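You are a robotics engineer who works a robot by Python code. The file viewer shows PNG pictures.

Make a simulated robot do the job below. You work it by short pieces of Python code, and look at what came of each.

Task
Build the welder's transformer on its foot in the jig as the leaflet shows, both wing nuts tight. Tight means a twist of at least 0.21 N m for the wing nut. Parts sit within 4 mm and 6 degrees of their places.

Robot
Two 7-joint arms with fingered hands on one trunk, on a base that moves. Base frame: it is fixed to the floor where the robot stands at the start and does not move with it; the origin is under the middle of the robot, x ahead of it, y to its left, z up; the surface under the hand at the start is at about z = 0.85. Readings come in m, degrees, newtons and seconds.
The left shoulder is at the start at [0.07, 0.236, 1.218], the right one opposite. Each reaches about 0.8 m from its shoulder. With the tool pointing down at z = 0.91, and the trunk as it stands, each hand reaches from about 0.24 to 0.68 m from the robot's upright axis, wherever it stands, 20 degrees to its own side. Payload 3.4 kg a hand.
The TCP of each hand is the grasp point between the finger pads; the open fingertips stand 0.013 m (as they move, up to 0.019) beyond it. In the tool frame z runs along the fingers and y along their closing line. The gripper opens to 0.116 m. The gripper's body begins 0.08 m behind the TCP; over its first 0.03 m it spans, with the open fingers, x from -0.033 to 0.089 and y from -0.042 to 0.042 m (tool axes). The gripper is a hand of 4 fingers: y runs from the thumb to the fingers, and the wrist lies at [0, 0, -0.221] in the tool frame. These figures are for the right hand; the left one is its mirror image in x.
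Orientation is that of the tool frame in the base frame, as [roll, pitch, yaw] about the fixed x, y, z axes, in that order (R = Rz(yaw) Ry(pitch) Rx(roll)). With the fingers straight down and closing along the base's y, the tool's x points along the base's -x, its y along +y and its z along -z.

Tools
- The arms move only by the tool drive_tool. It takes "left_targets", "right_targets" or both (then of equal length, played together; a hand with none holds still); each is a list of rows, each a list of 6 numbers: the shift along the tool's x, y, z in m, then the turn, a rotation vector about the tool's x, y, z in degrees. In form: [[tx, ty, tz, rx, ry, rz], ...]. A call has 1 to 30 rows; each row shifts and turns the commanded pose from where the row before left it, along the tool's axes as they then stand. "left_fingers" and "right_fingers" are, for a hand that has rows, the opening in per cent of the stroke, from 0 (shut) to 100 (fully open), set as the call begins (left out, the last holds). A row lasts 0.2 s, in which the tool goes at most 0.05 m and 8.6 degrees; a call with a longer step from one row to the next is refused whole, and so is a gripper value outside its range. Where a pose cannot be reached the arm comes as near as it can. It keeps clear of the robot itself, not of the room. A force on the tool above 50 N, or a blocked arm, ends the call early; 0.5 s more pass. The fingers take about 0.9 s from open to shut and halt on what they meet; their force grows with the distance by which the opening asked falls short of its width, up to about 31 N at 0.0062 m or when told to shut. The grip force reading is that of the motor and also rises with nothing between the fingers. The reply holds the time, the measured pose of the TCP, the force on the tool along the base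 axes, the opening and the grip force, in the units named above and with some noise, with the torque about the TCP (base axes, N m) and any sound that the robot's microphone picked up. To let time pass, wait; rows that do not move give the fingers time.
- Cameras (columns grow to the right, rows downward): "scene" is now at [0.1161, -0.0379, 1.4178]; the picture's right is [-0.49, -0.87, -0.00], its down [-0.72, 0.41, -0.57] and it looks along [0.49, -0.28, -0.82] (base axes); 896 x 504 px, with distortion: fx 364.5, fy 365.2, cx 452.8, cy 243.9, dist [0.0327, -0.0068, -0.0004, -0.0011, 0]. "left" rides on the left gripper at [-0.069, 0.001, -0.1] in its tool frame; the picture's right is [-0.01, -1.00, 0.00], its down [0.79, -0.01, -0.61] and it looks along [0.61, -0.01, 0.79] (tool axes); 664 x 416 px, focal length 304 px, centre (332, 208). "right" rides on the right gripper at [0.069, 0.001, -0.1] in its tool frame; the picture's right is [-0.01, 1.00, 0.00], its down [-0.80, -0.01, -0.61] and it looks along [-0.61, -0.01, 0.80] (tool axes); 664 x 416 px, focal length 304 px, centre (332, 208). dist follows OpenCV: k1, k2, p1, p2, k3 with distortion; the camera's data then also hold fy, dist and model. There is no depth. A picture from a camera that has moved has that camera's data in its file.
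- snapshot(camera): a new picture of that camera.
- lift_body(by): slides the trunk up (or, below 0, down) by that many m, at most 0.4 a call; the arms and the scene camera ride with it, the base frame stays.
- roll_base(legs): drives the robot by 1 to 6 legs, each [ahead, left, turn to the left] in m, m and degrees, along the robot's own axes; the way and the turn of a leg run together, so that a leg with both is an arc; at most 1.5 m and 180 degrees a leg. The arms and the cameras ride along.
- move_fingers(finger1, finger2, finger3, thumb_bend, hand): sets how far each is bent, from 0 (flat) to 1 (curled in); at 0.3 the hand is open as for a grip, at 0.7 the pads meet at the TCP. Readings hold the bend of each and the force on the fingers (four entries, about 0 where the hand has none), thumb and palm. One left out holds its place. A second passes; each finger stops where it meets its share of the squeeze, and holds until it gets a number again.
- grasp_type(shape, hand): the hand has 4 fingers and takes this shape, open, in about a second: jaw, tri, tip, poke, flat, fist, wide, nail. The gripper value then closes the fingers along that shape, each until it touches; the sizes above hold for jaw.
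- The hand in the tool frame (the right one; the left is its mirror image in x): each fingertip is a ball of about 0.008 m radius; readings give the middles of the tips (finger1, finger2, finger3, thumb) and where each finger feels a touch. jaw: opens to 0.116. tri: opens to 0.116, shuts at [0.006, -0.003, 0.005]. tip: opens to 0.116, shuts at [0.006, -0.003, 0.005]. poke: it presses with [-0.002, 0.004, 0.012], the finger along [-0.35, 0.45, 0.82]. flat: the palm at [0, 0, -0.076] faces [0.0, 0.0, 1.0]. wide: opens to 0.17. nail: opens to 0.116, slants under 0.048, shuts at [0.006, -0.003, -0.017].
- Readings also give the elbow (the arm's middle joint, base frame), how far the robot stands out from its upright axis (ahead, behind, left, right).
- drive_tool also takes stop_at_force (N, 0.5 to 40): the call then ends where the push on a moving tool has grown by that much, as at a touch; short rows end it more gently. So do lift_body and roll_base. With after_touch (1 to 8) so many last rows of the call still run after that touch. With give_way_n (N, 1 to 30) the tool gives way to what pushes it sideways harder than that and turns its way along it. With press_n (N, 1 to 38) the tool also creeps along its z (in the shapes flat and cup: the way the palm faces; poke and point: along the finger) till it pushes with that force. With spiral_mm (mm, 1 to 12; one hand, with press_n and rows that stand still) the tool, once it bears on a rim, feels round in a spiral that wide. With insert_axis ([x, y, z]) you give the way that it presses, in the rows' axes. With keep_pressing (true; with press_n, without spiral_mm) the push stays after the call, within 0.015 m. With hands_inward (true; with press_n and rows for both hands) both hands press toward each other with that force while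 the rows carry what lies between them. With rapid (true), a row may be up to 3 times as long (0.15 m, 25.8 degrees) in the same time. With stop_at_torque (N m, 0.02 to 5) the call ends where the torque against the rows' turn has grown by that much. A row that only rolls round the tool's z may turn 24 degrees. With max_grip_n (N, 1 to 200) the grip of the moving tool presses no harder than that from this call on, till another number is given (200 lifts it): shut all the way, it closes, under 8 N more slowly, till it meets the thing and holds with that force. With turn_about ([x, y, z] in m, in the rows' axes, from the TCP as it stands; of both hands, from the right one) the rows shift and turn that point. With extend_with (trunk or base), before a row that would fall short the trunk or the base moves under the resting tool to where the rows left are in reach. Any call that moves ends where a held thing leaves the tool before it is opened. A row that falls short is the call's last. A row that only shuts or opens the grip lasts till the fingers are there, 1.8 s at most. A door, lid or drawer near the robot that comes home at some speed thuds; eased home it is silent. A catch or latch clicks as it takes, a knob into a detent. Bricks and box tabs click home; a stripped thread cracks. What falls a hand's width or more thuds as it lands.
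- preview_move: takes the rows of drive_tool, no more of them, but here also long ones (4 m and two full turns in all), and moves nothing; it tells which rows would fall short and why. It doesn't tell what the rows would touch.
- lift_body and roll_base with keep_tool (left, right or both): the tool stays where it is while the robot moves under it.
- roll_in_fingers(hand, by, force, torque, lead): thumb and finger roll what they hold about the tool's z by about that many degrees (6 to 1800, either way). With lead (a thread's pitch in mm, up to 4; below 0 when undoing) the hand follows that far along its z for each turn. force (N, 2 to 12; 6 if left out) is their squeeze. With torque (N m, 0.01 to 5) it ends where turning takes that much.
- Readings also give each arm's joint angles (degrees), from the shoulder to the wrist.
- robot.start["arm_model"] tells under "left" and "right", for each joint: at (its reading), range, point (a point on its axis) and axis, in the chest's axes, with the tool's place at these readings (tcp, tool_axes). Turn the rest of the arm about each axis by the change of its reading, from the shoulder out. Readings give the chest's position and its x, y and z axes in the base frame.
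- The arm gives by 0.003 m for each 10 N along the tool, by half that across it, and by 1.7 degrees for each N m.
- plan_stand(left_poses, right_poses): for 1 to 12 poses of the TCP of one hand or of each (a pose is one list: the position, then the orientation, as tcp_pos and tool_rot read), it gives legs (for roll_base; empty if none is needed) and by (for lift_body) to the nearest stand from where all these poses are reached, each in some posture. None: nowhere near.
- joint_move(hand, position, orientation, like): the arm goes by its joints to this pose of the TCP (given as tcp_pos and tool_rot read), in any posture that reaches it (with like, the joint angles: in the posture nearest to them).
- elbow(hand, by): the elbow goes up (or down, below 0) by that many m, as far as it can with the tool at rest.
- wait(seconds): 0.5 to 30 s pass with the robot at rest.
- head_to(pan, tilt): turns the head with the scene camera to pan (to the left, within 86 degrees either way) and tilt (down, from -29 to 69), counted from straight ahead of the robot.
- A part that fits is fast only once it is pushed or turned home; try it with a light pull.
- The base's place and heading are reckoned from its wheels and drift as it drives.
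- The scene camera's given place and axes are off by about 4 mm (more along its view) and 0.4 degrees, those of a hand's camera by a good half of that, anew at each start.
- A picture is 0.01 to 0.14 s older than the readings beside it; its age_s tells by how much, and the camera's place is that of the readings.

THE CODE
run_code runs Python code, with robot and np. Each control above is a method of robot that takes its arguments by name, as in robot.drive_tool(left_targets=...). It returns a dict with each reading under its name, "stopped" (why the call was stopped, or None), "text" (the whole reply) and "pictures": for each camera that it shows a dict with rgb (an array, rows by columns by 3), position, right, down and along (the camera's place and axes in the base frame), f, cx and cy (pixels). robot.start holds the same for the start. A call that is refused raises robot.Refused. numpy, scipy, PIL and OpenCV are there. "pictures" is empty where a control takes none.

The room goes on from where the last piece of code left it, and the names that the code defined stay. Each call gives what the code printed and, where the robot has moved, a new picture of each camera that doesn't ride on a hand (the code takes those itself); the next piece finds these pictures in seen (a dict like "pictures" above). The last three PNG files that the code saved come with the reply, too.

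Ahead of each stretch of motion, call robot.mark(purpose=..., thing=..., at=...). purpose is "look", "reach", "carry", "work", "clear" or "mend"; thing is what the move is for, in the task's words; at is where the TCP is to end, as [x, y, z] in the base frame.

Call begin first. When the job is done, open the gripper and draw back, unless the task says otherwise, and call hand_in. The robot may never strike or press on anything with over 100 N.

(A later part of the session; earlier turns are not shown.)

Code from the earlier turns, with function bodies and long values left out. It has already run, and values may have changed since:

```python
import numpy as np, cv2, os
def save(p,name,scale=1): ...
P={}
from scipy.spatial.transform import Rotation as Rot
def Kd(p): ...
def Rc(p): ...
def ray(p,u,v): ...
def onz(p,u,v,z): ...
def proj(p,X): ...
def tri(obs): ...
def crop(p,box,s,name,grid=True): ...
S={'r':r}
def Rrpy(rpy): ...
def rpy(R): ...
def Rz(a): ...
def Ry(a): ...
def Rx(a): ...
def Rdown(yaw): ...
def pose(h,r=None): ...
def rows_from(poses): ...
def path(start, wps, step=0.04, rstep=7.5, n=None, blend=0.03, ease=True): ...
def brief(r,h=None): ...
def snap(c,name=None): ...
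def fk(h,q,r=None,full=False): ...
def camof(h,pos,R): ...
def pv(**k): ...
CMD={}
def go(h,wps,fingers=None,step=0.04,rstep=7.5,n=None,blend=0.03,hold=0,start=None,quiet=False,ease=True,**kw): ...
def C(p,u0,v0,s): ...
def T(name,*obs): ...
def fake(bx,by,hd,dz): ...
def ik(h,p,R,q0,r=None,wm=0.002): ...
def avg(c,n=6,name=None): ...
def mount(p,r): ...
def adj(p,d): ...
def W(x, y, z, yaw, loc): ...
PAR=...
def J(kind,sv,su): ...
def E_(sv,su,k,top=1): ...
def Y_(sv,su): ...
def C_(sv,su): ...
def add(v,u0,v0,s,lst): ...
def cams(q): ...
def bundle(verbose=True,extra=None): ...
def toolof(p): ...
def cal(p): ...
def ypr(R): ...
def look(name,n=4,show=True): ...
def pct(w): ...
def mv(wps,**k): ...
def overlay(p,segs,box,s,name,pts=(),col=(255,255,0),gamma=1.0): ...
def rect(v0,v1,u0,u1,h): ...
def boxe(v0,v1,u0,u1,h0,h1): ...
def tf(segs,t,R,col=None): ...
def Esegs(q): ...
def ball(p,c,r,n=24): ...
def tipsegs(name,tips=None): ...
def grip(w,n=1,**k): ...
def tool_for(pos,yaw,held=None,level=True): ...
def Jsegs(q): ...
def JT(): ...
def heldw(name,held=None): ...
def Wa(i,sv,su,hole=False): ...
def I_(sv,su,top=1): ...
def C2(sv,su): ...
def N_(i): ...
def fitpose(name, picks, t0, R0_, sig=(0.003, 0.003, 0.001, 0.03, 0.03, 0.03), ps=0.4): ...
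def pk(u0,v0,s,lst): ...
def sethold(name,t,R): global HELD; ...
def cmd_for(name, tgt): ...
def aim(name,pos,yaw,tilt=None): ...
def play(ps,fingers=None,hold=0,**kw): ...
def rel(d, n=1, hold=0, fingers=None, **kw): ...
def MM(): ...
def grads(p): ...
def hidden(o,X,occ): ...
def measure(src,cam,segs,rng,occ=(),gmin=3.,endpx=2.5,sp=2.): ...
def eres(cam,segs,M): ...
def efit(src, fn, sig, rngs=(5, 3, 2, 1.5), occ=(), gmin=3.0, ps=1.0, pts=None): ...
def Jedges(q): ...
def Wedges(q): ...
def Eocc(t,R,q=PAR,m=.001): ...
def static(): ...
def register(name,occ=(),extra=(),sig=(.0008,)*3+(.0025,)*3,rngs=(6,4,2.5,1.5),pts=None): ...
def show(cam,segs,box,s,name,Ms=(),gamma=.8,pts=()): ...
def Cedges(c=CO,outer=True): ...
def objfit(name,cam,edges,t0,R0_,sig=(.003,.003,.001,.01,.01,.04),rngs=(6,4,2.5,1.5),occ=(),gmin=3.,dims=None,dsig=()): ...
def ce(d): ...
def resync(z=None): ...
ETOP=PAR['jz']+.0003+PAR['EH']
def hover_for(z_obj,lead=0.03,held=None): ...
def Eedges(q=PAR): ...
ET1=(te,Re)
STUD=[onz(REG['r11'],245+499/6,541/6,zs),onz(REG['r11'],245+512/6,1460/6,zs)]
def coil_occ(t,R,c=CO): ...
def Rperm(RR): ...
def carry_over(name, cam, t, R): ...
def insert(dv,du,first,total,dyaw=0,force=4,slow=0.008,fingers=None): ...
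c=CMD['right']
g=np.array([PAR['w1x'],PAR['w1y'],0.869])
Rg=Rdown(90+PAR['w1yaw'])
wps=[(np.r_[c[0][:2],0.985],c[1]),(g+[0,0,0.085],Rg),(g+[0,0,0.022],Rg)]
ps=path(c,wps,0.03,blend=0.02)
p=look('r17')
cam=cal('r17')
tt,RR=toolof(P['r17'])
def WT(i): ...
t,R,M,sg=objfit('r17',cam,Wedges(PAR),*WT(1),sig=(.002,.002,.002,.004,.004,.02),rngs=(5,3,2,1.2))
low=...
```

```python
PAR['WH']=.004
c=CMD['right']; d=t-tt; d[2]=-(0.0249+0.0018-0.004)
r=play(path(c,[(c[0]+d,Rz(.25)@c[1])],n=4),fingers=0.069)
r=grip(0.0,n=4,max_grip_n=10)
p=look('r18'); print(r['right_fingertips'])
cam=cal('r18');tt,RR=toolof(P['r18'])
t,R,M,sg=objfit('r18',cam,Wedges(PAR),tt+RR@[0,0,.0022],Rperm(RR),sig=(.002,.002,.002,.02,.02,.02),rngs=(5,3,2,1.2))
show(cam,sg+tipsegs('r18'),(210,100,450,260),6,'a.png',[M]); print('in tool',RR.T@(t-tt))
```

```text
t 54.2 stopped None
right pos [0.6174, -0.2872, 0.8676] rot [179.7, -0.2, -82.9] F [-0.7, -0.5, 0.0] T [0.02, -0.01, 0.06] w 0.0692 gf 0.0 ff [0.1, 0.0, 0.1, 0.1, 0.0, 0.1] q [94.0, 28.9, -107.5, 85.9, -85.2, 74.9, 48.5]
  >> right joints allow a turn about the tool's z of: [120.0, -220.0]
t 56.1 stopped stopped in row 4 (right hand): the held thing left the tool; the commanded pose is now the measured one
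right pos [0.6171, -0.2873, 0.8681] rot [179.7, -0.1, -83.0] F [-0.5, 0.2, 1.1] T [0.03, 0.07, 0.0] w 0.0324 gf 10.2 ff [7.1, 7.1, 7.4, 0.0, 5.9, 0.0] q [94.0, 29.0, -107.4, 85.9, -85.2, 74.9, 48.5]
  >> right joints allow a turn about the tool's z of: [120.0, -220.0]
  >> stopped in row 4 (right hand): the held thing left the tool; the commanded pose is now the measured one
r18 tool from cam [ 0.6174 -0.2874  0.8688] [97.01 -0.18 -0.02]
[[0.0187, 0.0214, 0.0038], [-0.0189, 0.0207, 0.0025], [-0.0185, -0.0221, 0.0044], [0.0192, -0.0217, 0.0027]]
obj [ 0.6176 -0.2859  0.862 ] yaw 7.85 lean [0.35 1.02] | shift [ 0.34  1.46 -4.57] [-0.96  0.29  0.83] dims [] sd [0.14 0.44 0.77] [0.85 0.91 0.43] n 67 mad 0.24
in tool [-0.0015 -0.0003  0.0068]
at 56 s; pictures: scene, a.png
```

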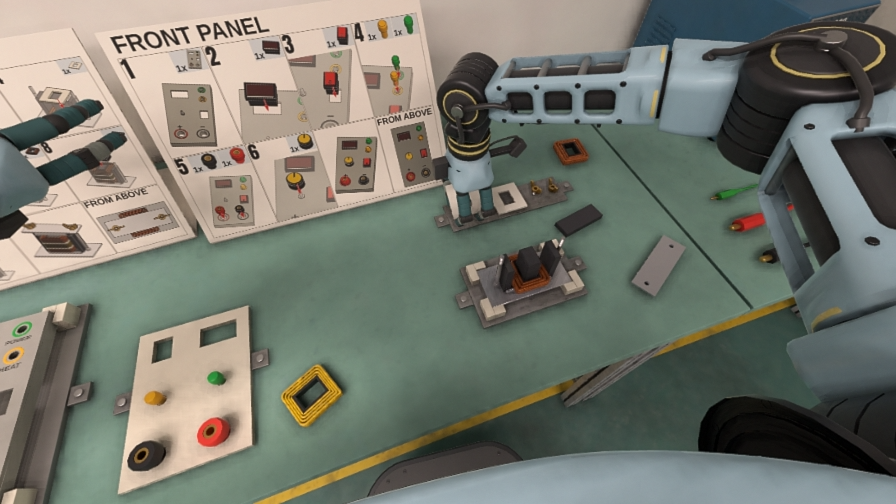

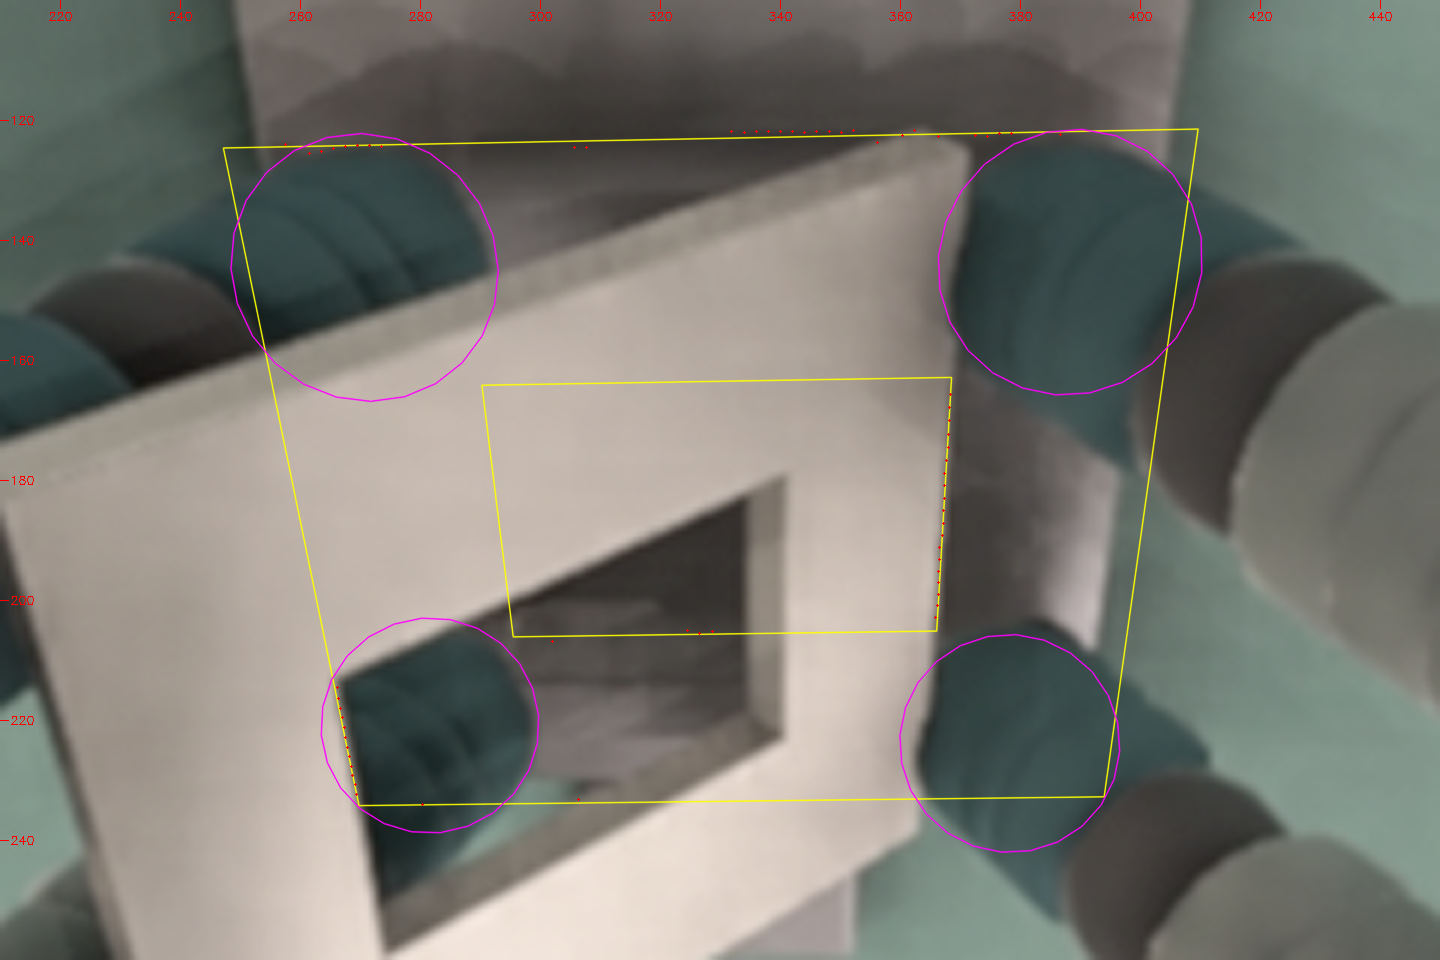

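```python
save(P['r18'],'a.png',2)
p=avg('scene',4,'s18'); crop(p,(425,160,575,245),9,'b.png')
print(S['r']['text'])
```

```text
t: 56.1
left_tcp_pos: [0.6355, 0.192, 1.0882]
left_tool_rot: [-179.3, 72.8, -172.7]
left_wrist_force: [0.4, 0.2, -0.4]
left_mean force: [0.4, 0.29, 0.15]
left_wrist_torque: [0.0, -0.02, 0.02]
left_grip_width: 0.116
left_grip_force: 0.1
left_shape: jaw
left_bend: [0.3, 0.3, 0.3, 0.3]
left_finger forces: [0.1, 0.1, 0.0, 0.1, 0.0, 0.0]
left_fingertips: [[-0.0195, 0.0656, 0.0048], [0.0185, 0.0669, 0.0056], [0.0193, -0.0666, 0.0054], [-0.0184, -0.0664, 0.005]]
left_joint angles: [90.1, 96.8, -91.0, 137.2, -158.6, 49.3, -14.2]
left_elbow: [0.1775, 0.3445, 1.1585]
right_tcp_pos: [0.6171, -0.2873, 0.8681]
right_tool_rot: [179.7, -0.1, -83.0]
right_wrist_force: [-0.5, 0.2, 1.1]
right_mean force: [-0.27, 0.15, -0.03]
right_wrist_torque: [0.03, 0.07, 0.0]
right_grip_width: 0.0324
right_grip_force: 10.2
right_shape: jaw
right_bend: [0.61, 0.61, 0.61, 0.59]
right_finger forces: [7.1, 7.1, 7.4, 0.0, 5.9, 0.0]
right_fingertips: [[0.0187, 0.0214, 0.0038], [-0.0189, 0.0207, 0.0025], [-0.0185, -0.0221, 0.0044], [0.0192, -0.0217, 0.0027]]
right_touch: [[0.019, 0.0165, 0.0036], [-0.0194, 0.0159, 0.0046], [-0.0187, -0.0155, 0.0043], [0.0191, -0.0154, 0.0035]]
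right_joint angles: [94.0, 29.0, -107.4, 85.9, -85.2, 74.9, 48.5]
right_elbow: [0.4268, -0.513, 1.169]
right joints allow a turn about the tool's z of: [120.0, -220.0]
trunk travel left (down, up): [-0.665, 0.275]
robot x, y, heading: [0.1043, -0.1698, -0.3]
stands out: [0.576, 0.263, 0.577, 0.416]
chest position: [0.1079, -0.1678, 1.157]
chest axes: [[1.0, -0.0047, -0.0021], [0.0047, 1.0, -0.0009], [0.0021, 0.0009, 1.0]]
head pan, tilt: [-12.0, 55.9]
stopped in row 4 (right hand): the held thing left the tool; the commanded pose is now the measured one
at 56 s; pictures: a.png, b.png
```

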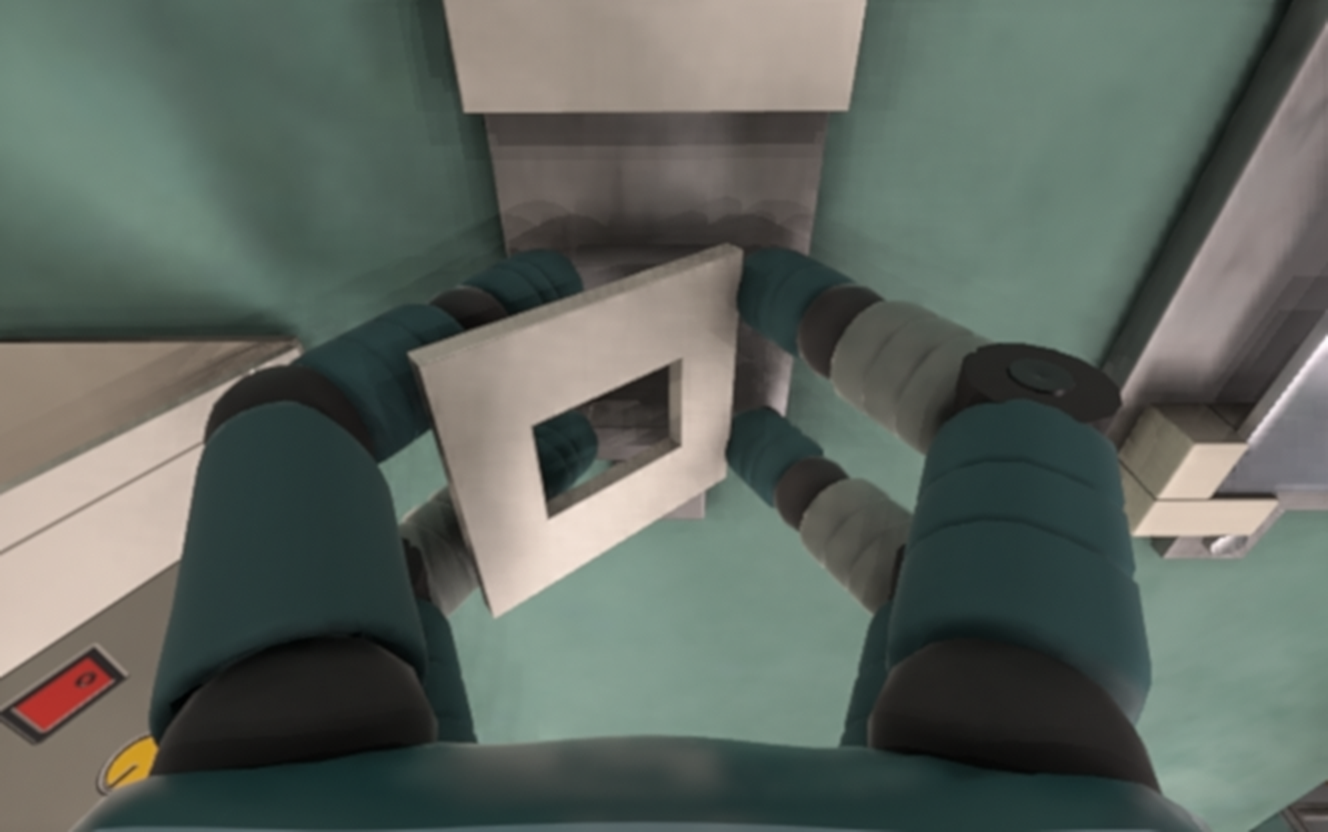

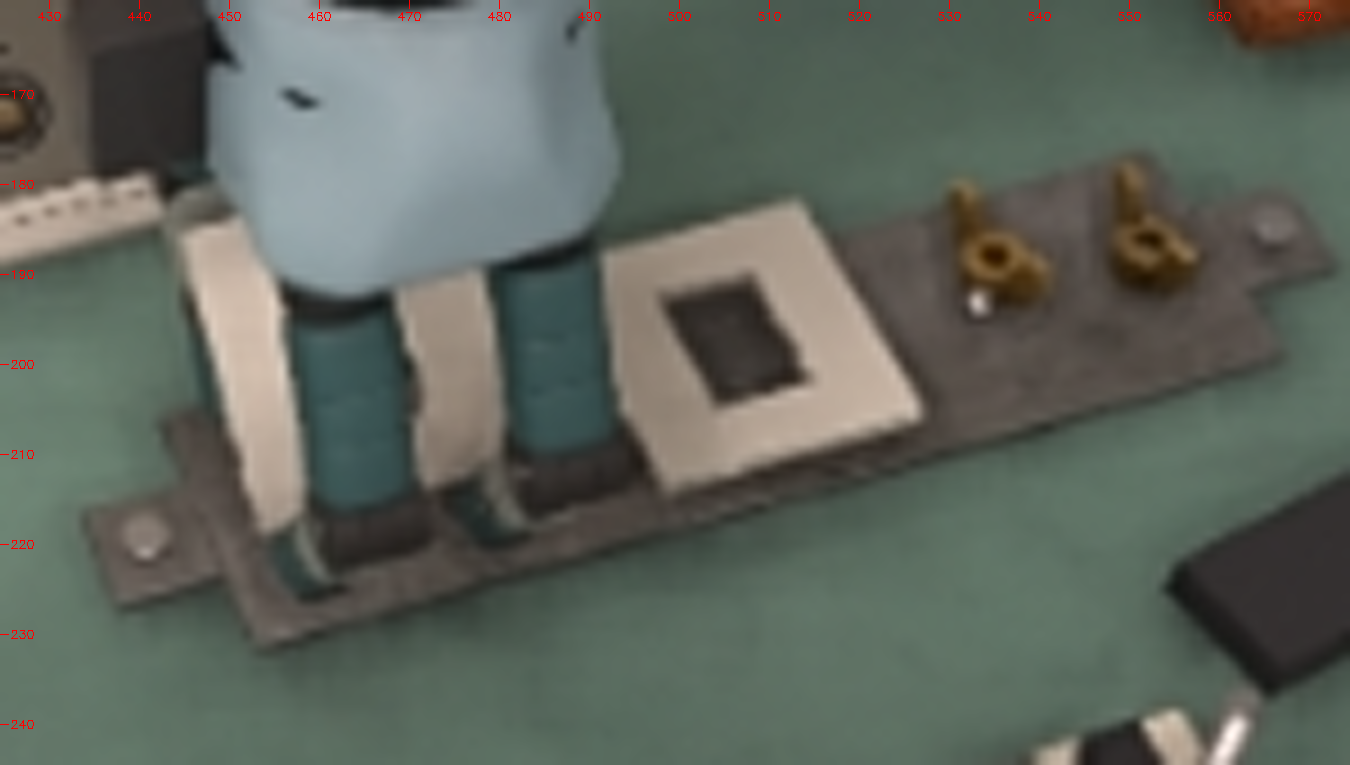

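```python
tt,RR=toolof(P['r18']);q=PAR
L_,W_,HL_,HW_=q['WL'],q['WW'],q['HL'],q['HW']
picks=[((-L_,-W_,0),371.3,125),((-L_,W_,0),363,238.7),((L_,W_,0),247.5,308.5),((L_,-W_,0),208,181),((-HL_,-HW_,0),341.3,178.7),((-HL_,HW_,0),340.8,223.2),((HL_,HW_,0),273.8,259),((HL_,-HW_,0),265.5,213)]
t,R=fitpose('r18',picks,tt+RR@[0,-.008,-.017],Rperm(RR)@Ry(-35),sig=(.02,.02,.02,.5,.5,.5))
for l in [(-L_,-W_,-.004),(-L_,W_,-.004),(-L_,0,0),(L_,-W_,-.004),(L_,W_,-.004)]: print(l,RR.T@(t+R@np.array(l)-tt))
print(np.degrees(np.arcsin(R[2,0])))
cam=cal('r18')
t2,R2,M,sg=objfit('r18',cam,Wedges(PAR),*WT(2),sig=(.003,.003,.003,.002,.002,.02),rngs=(8,5,3,1.2)); print('w2 in tool',RR.T@(t2-tt))
show(cam,tf(boxe(-L_,L_,-W_,W_,-.004,0),t,R)+sg,(190,0,450,320),4,'a.png',gamma=.6)
```

```text
shift mm [-0.96  1.11 -1.64] turn [ 0.47 -3.97 -0.13] rms 0.43
(np.float64(-0.0294668937558148), np.float64(-0.027364105784526097), -0.004) [0.0262 0.0121 0.0068]
(np.float64(-0.0294668937558148), np.float64(0.027364105784526097), -0.004) [-0.0286  0.0123  0.0063]
(np.float64(-0.0294668937558148), 0, 0) [-0.0012  0.0147  0.0034]
(np.float64(0.0294668937558148), np.float64(-0.027364105784526097), -0.004) [ 0.0263 -0.0337 -0.0303]
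(np.float64(0.0294668937558148), np.float64(0.027364105784526097), -0.004) [-0.0284 -0.0335 -0.0307]
38.79066460899581
obj [ 0.6269 -0.3629  0.8663] yaw 6.83 lean [-0.  0.] | shift [-1.07  0.1  -0.31] [-0.   -0.   -0.02] dims [] sd [0.06 0.04 0.13] [0.11 0.11 0.1 ] n 167 mad 0.05
w2 in tool [ 0.0762 -0.0002  0.0025]
at 56 s; pictures: a.png
```

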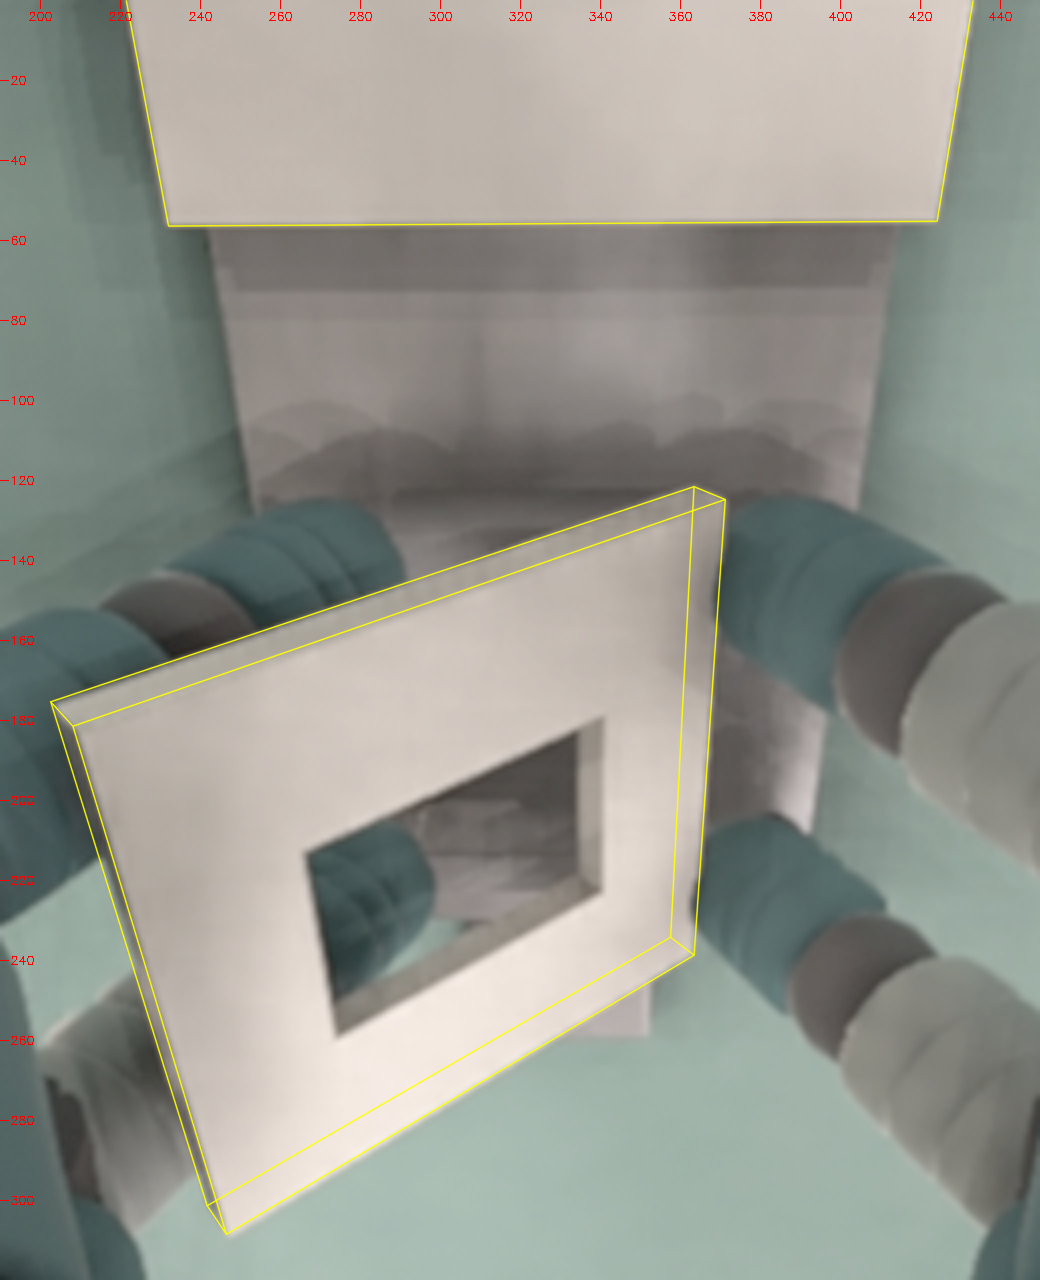

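```python
CMD['right']=pose('right')
robot.mark(purpose="mend",thing="washer",at=[0.6171,-0.2873,0.868])
r=grip(0.080,max_grip_n=5); print(r['right_fingertips'],r.get('right_touch'))
p=look('r19'); save(p,'a.png',2)
```

```text
t 57.5 stopped None
right pos [0.6171, -0.2873, 0.8673] rot [179.7, -0.1, -82.9] F [0.0, -0.8, 0.1] T [-0.02, 0.01, -0.03] w 0.0801 gf 0.1 ff [0.0, 0.1, 0.0, 0.1, 0.0, 0.0] q [94.0, 29.0, -107.5, 86.1, -85.3, 74.8, 48.6]
  >> right joints allow a turn about the tool's z of: [120.0, -220.0]
[[0.0191, 0.0467, 0.0047], [-0.0194, 0.0467, 0.0049], [-0.0186, -0.0486, 0.0046], [0.0194, -0.0483, 0.0055]] None
r19 tool from cam [ 0.6178 -0.2877  0.8676] [97.04 -0.19 -0.08]
at 58 s; pictures: scene, a.png
```

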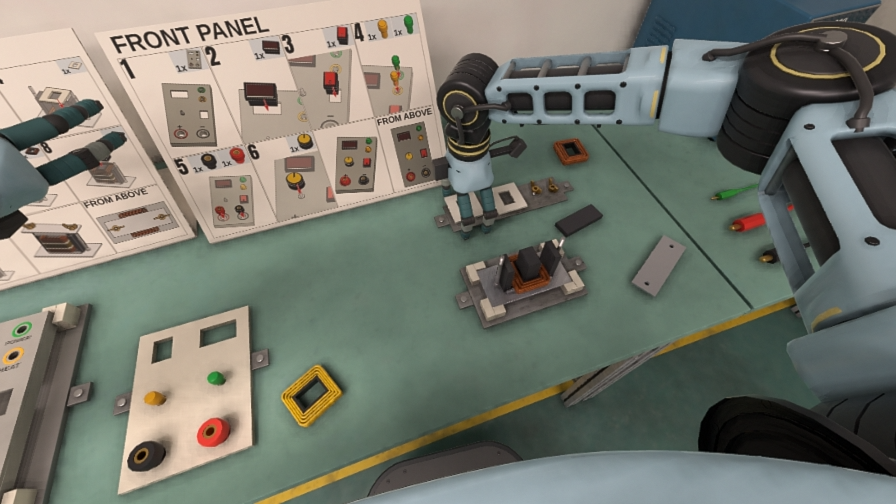

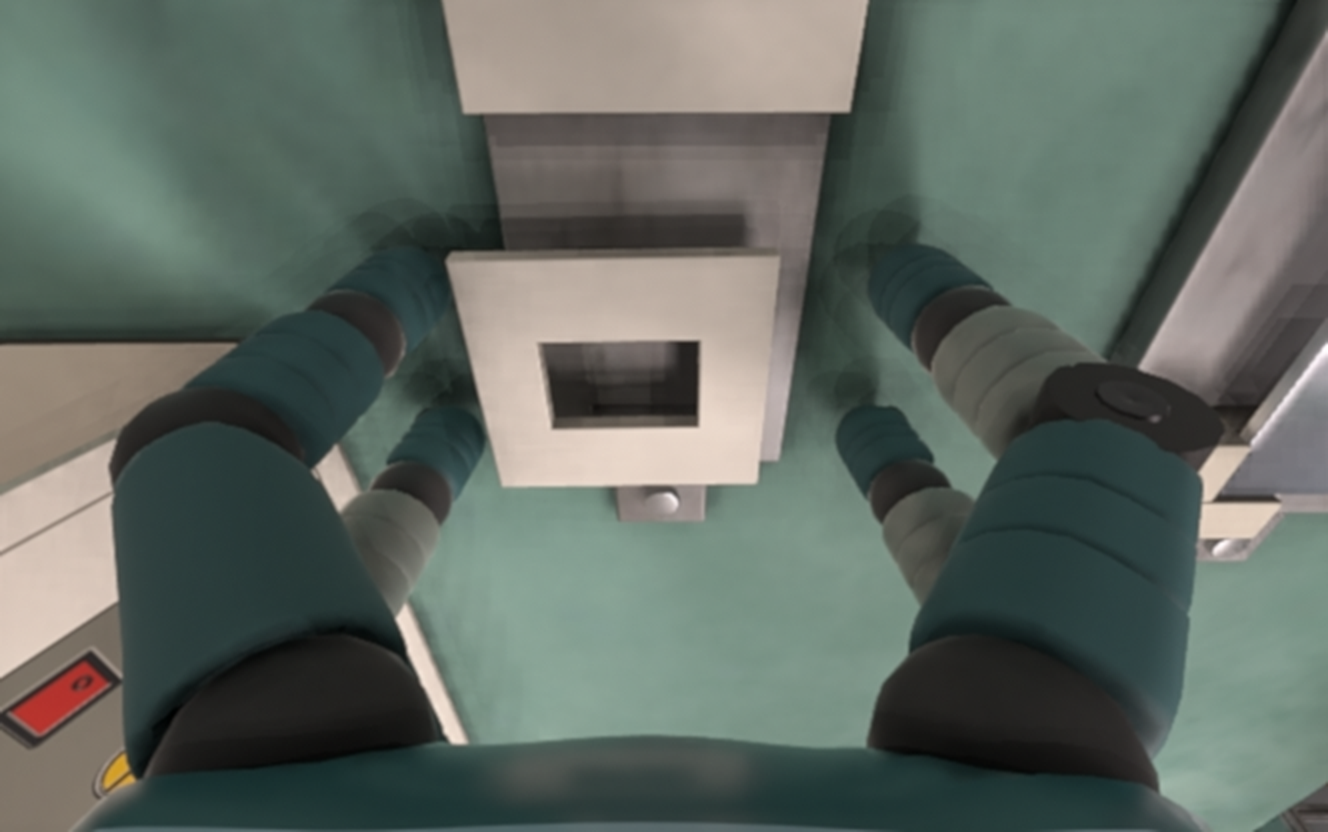

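```python
cam=cal('r19');tt,RR=toolof(P['r19'])
t,R,M,sg=objfit('r19',cam,Wedges(PAR),tt+RR@[-.001,-.008,.002],Rperm(RR),sig=(.002,.002,.002,.02,.02,.02),rngs=(6,4,2,1.2))
print('in tool',RR.T@(t-tt),np.degrees(Rot.from_matrix(Rperm(RR).T@R).as_rotvec()))
low=tf(rect(-L_,L_,-W_,W_,-.004),t,R,(0,255,255))
show(cam,sg+low+tipsegs('r19'),(170,105,490,260),5,'a.png',[M],gamma=.6)
crop(P['r19'],(165,110,265,250),9,'b.png')
```

```text
obj [ 0.6255 -0.2847  0.8659] yaw 7.6 lean [ 0.06 -0.32] | shift [0.06 0.95 0.27] [ 0.38 -0.17  0.56] dims [] sd [0.05 0.09 0.14] [0.17 0.3  0.14] n 356 mad 0.09
in tool [-0.0019 -0.0081  0.0017] [ 0.3795 -0.1715  0.5607]
at 58 s; pictures: a.png, b.png
```

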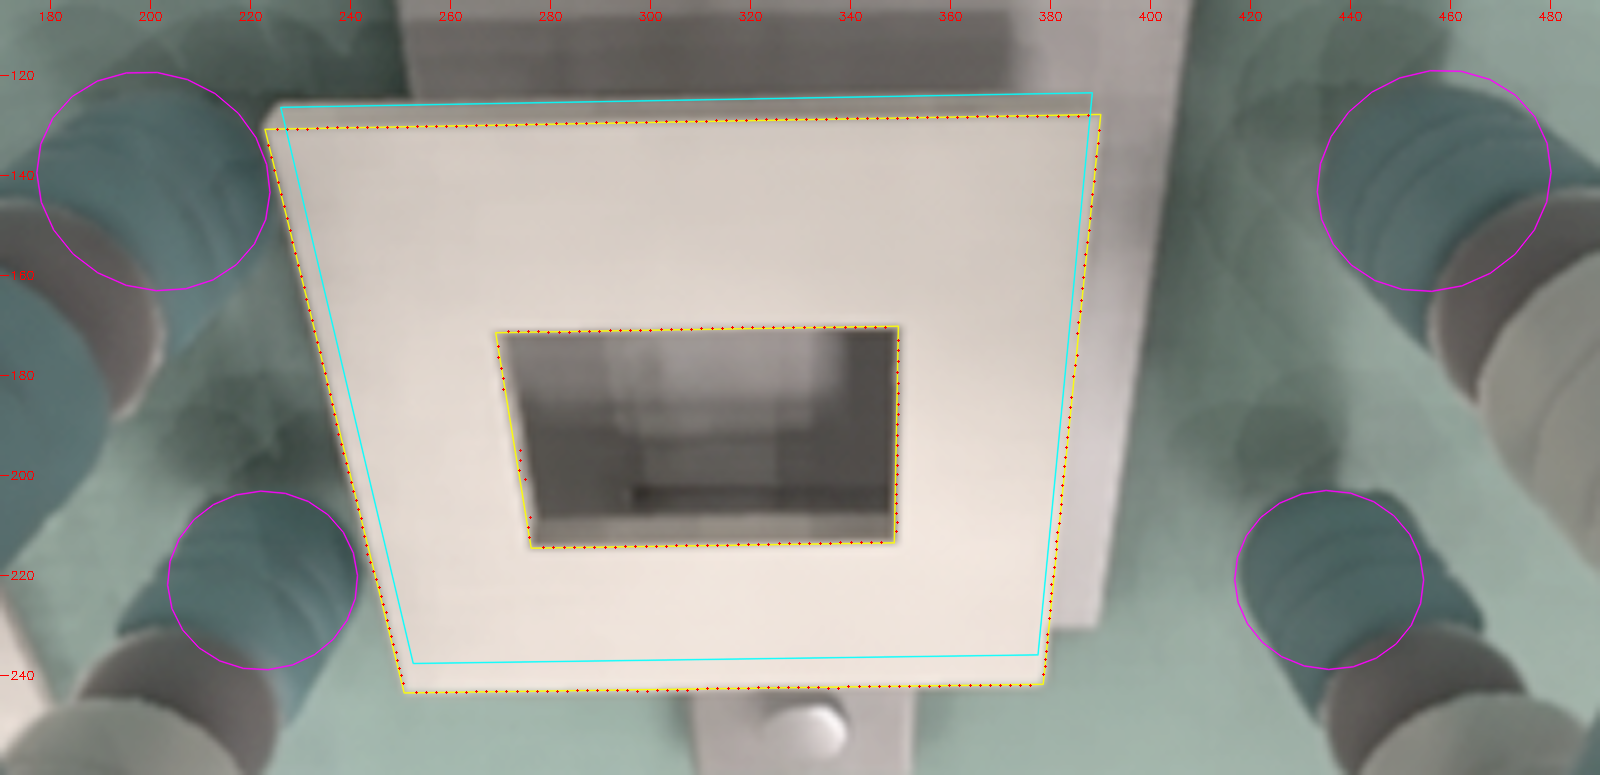

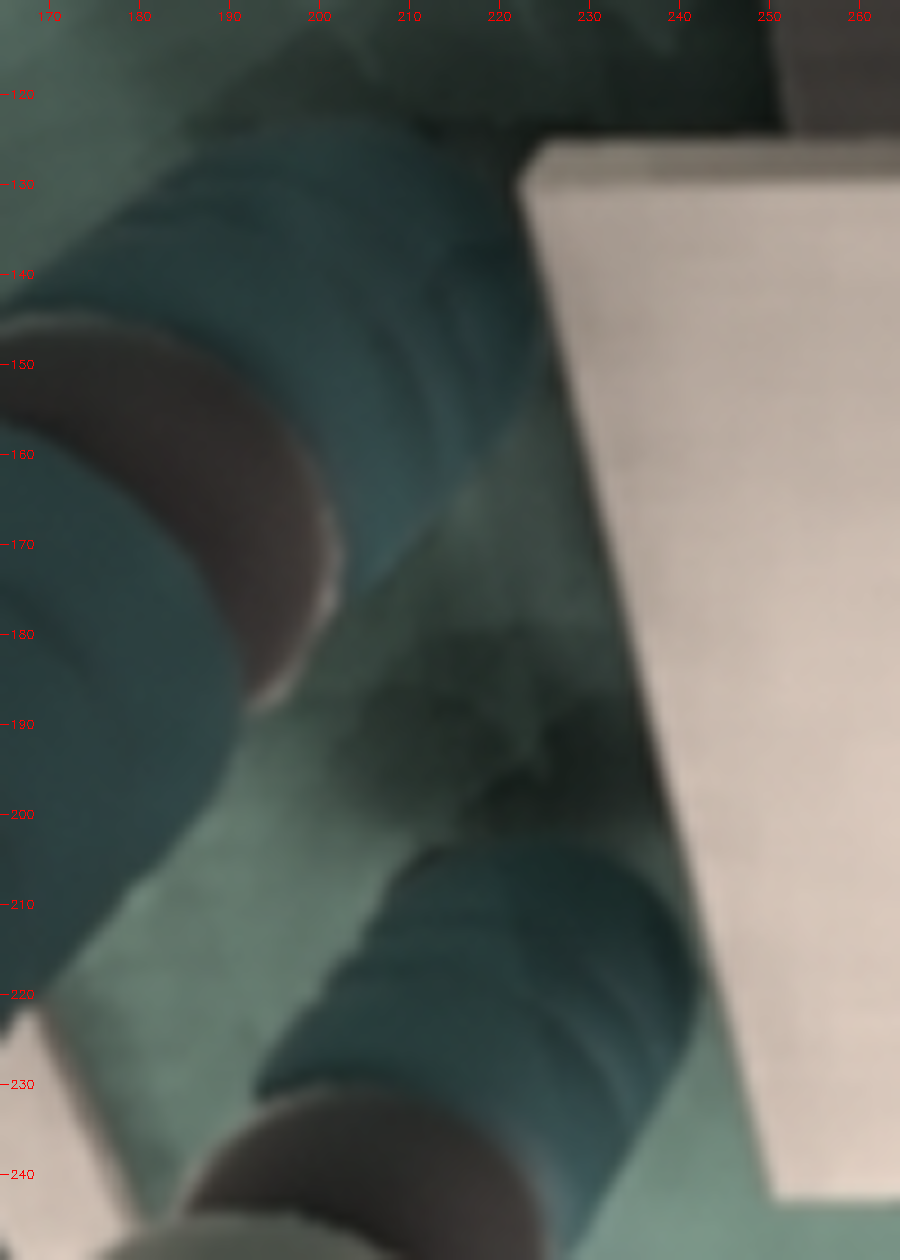

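```python
c=CMD['right']; d=t-tt; d[2]=0.0021
robot.mark(purpose="mend",thing="washer",at=list(map(float,c[0]+d)))
r=play(path(c,[(c[0]+d,Rz(.4)@c[1])],n=3),fingers=0.070)
r=grip(0.0,n=2,max_grip_n=5)
p=look('r20'); print(r['right_fingertips'],r.get('right_touch'))
cam=cal('r20');tt,RR=toolof(P['r20'])
t,R,M,sg=objfit('r20',cam,Wedges(PAR),tt+RR@[0,0,.0036],Rperm(RR),sig=(.002,.002,.002,.03,.03,.02),rngs=(6,4,2,1.2))
show(cam,sg+tipsegs('r20'),(190,100,470,260),5,'a.png',[M]); print('in tool',RR.T@(t-tt))
```

```text
t 58.7 stopped None
right pos [0.6245, -0.2839, 0.8693] rot [179.7, -0.1, -82.4] F [-0.5, 0.7, 0.5] T [0.0, 0.0, 0.03] w 0.0698 gf 0.1 ff [0.0, 0.0, 0.1, 0.0, 0.0, 0.0] q [93.8, 27.6, -107.0, 83.5, -84.7, 75.4, 46.9]
  >> right joints allow a turn about the tool's z of: [120.0, -210.0]
t 60.0 stopped None
right pos [0.6245, -0.284, 0.8693] rot [179.7, -0.1, -82.4] F [-0.5, -0.4, 0.2] T [-0.02, 0.01, -0.02] w 0.0534 gf 4.9 ff [4.4, 3.7, 3.8, 0.1, 4.4, 0.0] q [93.8, 27.6, -107.0, 83.6, -84.7, 75.4, 46.9]
  >> right joints allow a turn about the tool's z of: [120.0, -210.0]
r20 tool from cam [ 0.6248 -0.2844  0.8697] [97.59 -0.25 -0.14]
[[0.0186, 0.0362, 0.0059], [-0.0201, 0.0359, 0.0048], [-0.0192, -0.0355, 0.0047], [0.0179, -0.0335, 0.0043]] [[0.0191, 0.0299, 0.0043], [-0.0191, 0.029, 0.0051], [-0.0188, -0.0286, 0.0052], [0.0179, -0.0285, 0.0036]]
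obj [ 0.6244 -0.2842  0.8662] yaw 7.26 lean [-0.01 -0.18] | shift [-0.41  0.25  0.09] [ 0.29 -0.3  -0.33] dims [] sd [0.06 0.1  0.16] [0.19 0.34 0.18] n 334 mad 0.1
in tool [-0.0002  0.0004  0.0035]
at 60 s; pictures: scene, a.png
```

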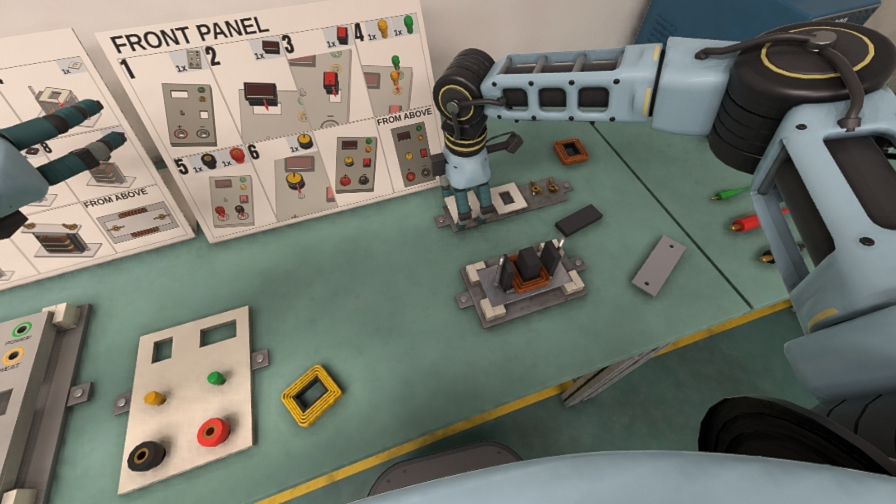

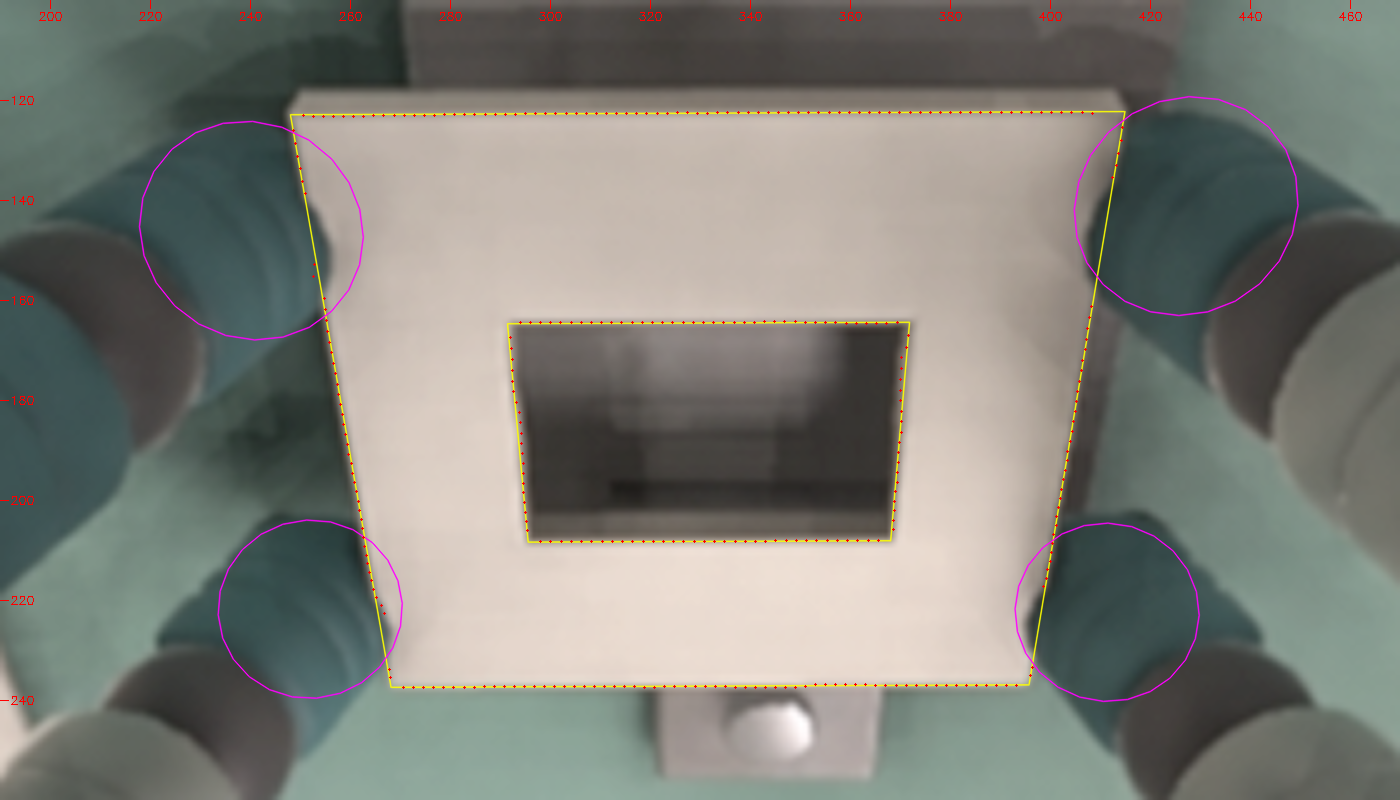

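```python
sethold('r20',t,R); TRAY=[2]
JX=np.r_[ET1[0][:2],0]; EYAW=6.65
BIAS=np.array([0.0008,-0.0005,0.0])
def hover_for(z_obj,held=None):
    h=tool_for(JX+[0,0,z_obj],EYAW,held); return (h[0]-BIAS,h[1])
hov=hover_for(ETOP+0.004+0.005); c=CMD['right']
wps=[(c[0]+[0,0,0.04],c[1]),(np.array([0.575,-0.30,0.982]),c[1]),(hov[0]+[0,0,0.042],hov[1]),hov]
ps=path(c,wps,0.025,blend=0.018)
print(hov[0],pv(right_targets=rows_from(ps)))
robot.mark(purpose="carry",thing="washer",at=list(map(float,[hov[0][0],hov[0][1],0.902])))
r=play(ps,hold=2)
p=look('r21'); save(p,'a.png',2)
def wocc(t,R): return [(t,R,(-L_-.002,-W_-.002,-.005),(L_+.002,W_+.002,.001))]
def place_fit(name,edges,occf,box=(235,0,435,280),extra_occ=(),extra=None,sig=(.002,.002,.001,.02,.02,.02)):
    cam=register(name,Eocc(*ET1,m=0)+occf(*heldw(name))+list(extra_occ),extra=tf(Eedges(),*ET1) if extra is None else extra)
    t,R,M,sg=objfit(name,cam,edges,*carry_over(name,cam,*heldw(name)),sig=sig,rngs=(4,3,2,1.5))
    show(cam,[s+((0,255,255),) for s in static()+(tf(Eedges(),*ET1) if extra is None else extra)]+sg,box,5,'b.png',[cam['M'],M],pts=STUD)
    off=ET1[1].T@(t-ET1[0]); print('thing - core',off.round(4),'z',t[2].round(4))
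    return t,R,off
t,R,off=place_fit('r21',Wedges(PAR),wocc)
```

```text
[ 0.4687 -0.3409  0.9418] every row is in reach
t 63.2 stopped None
right pos [0.4704, -0.3414, 0.9424] rot [-179.8, 0.1, -82.9] F [0.8, -0.6, 0.1] T [0.0, 0.01, 0.01] w 0.0534 gf 4.9 ff [4.4, 3.9, 3.9, 0.0, 4.4, 0.0] q [105.2, 56.8, -104.8, 129.7, -85.1, 83.0, 64.1]
  >> right joints allow a turn about the tool's z of: [110.0, -230.0]
r21 tool from cam [ 0.4701 -0.3418  0.9424] [97.11  0.24  0.12]
r21 reg mm [ 0.38 -0.12 -1.28] deg [-0.16  0.2   0.06] n 262 mad 0.15
obj [ 0.4696 -0.3415  0.9377] yaw 6.78 lean [-0.3  -0.72] | shift [-0.01  0.06 -0.08] [ 0.14 -0.02 -0.07] dims [] sd [0.07 0.12 0.2 ] [0.22 0.38 0.21] n 322 mad 0.12
thing - core [ 0.0005 -0.0003  0.0662] z 0.9377
at 63 s; pictures: scene, a.png, b.png
```

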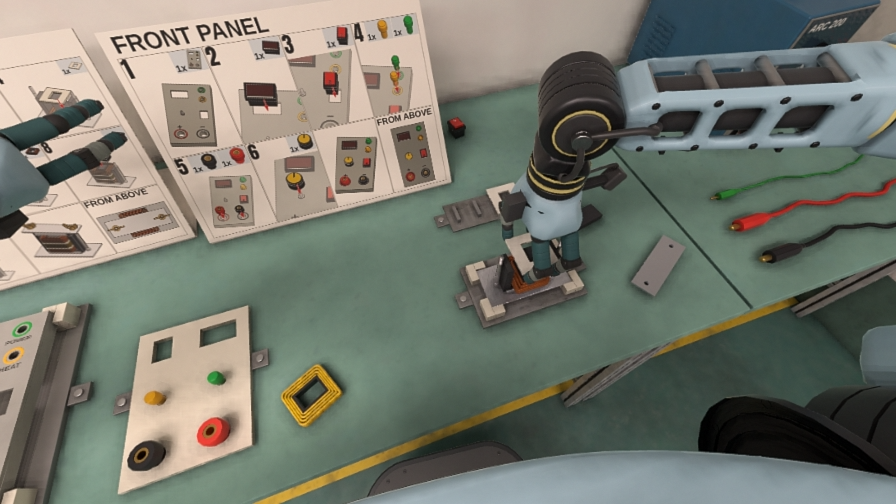

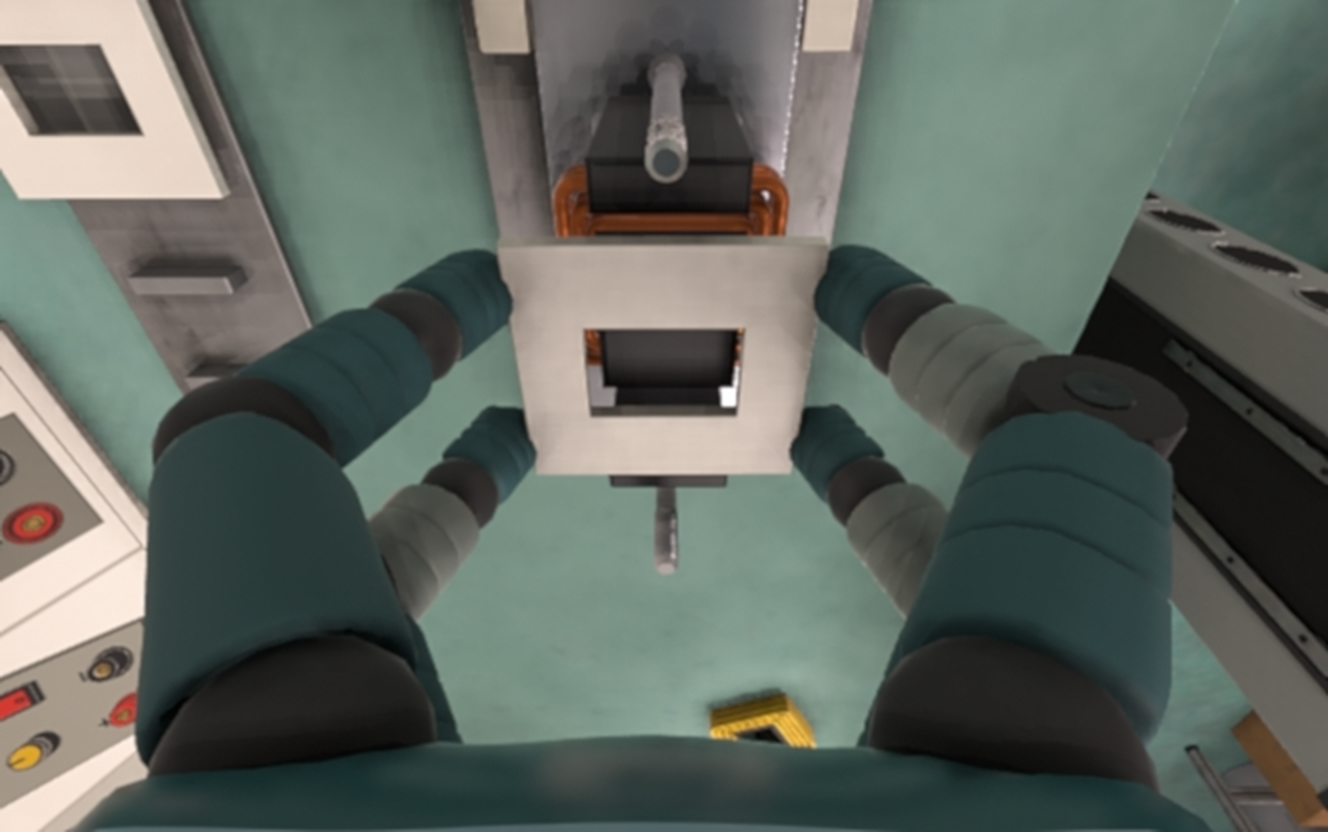

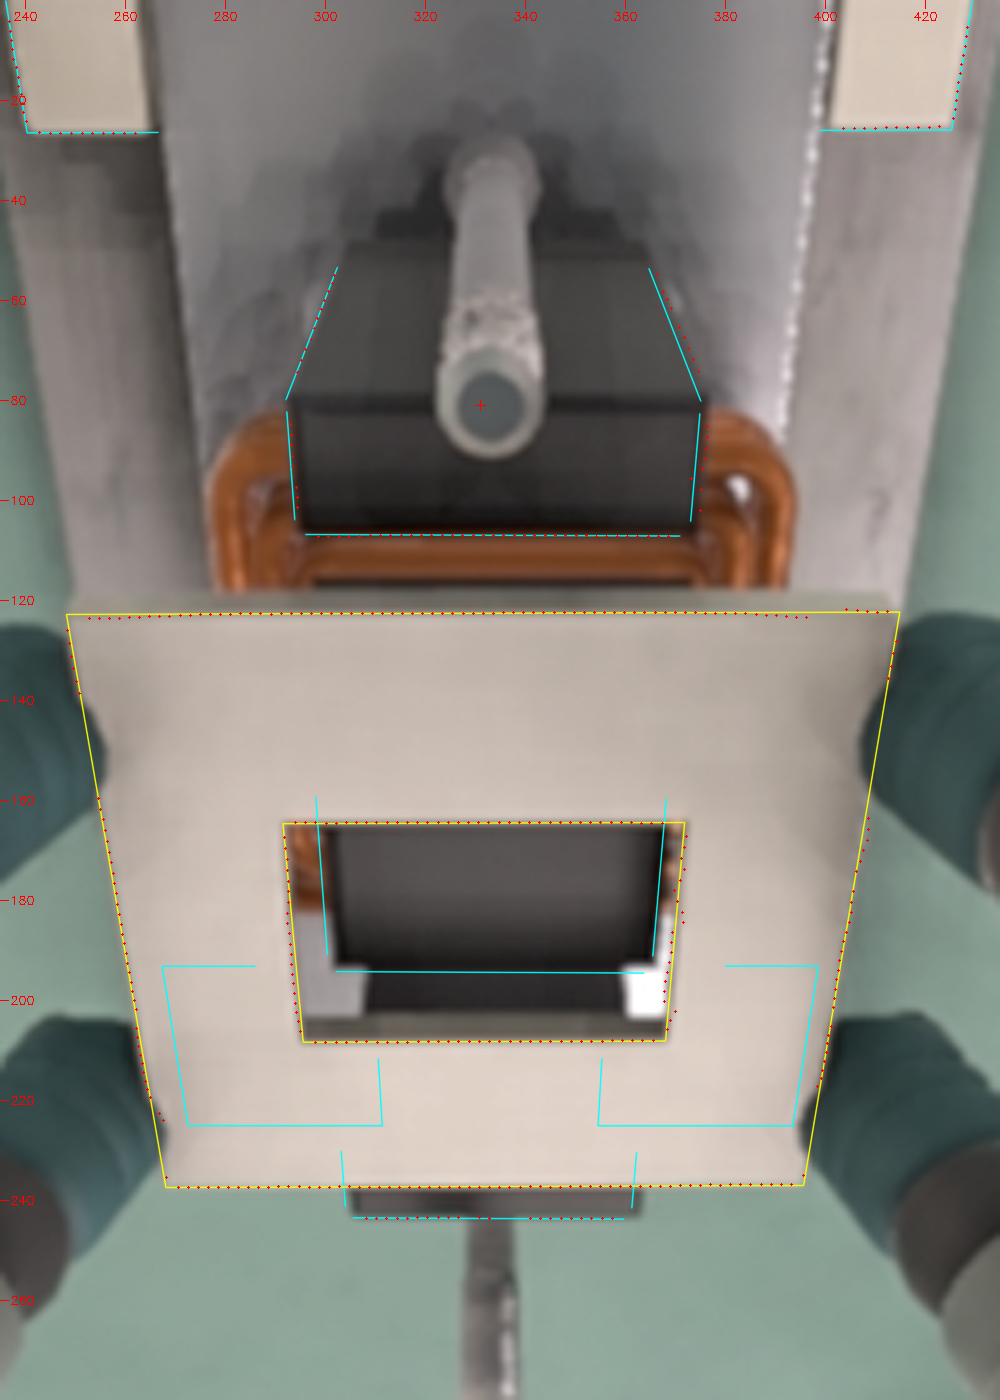

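```python
r=insert(-.0010,.0002,.002,.0420,dyaw=-.1,force=2.5)
p=look('r22'); save(p,'a.png',2); print(r.get('right_touch'))
```

```text
t 67.1 stopped stopped in row 15 (right hand): the force on the tool changed by as much as was asked; the commanded pose now lies on the row's line, as far along as the tool got
right pos [0.4689, -0.3417, 0.9] rot [-179.9, 0.1, -82.9] F [-1.8, 0.8, 1.4] T [0.02, 0.06, 0.01] w 0.0528 gf 5.4 ff [4.5, 4.3, 3.7, 0.1, 3.8, 0.0] q [101.9, 55.9, -109.7, 129.4, -91.2, 78.1, 65.1]
  >> right joints allow a turn about the tool's z of: [100.0, -230.0]
  >> stopped in row 15 (right hand): the force on the tool changed by as much as was asked; the commanded pose now lies on the row's line, as far along as the tool got
r22 tool from cam [ 0.4679 -0.3422  0.8995] [97.17  0.12  0.04]
[[0.019, 0.0302, 0.0045], [-0.0188, 0.0296, 0.0043], [-0.0193, -0.0294, 0.0059], [0.0192, -0.0277, 0.0049]]
at 67 s; pictures: scene, a.png
```

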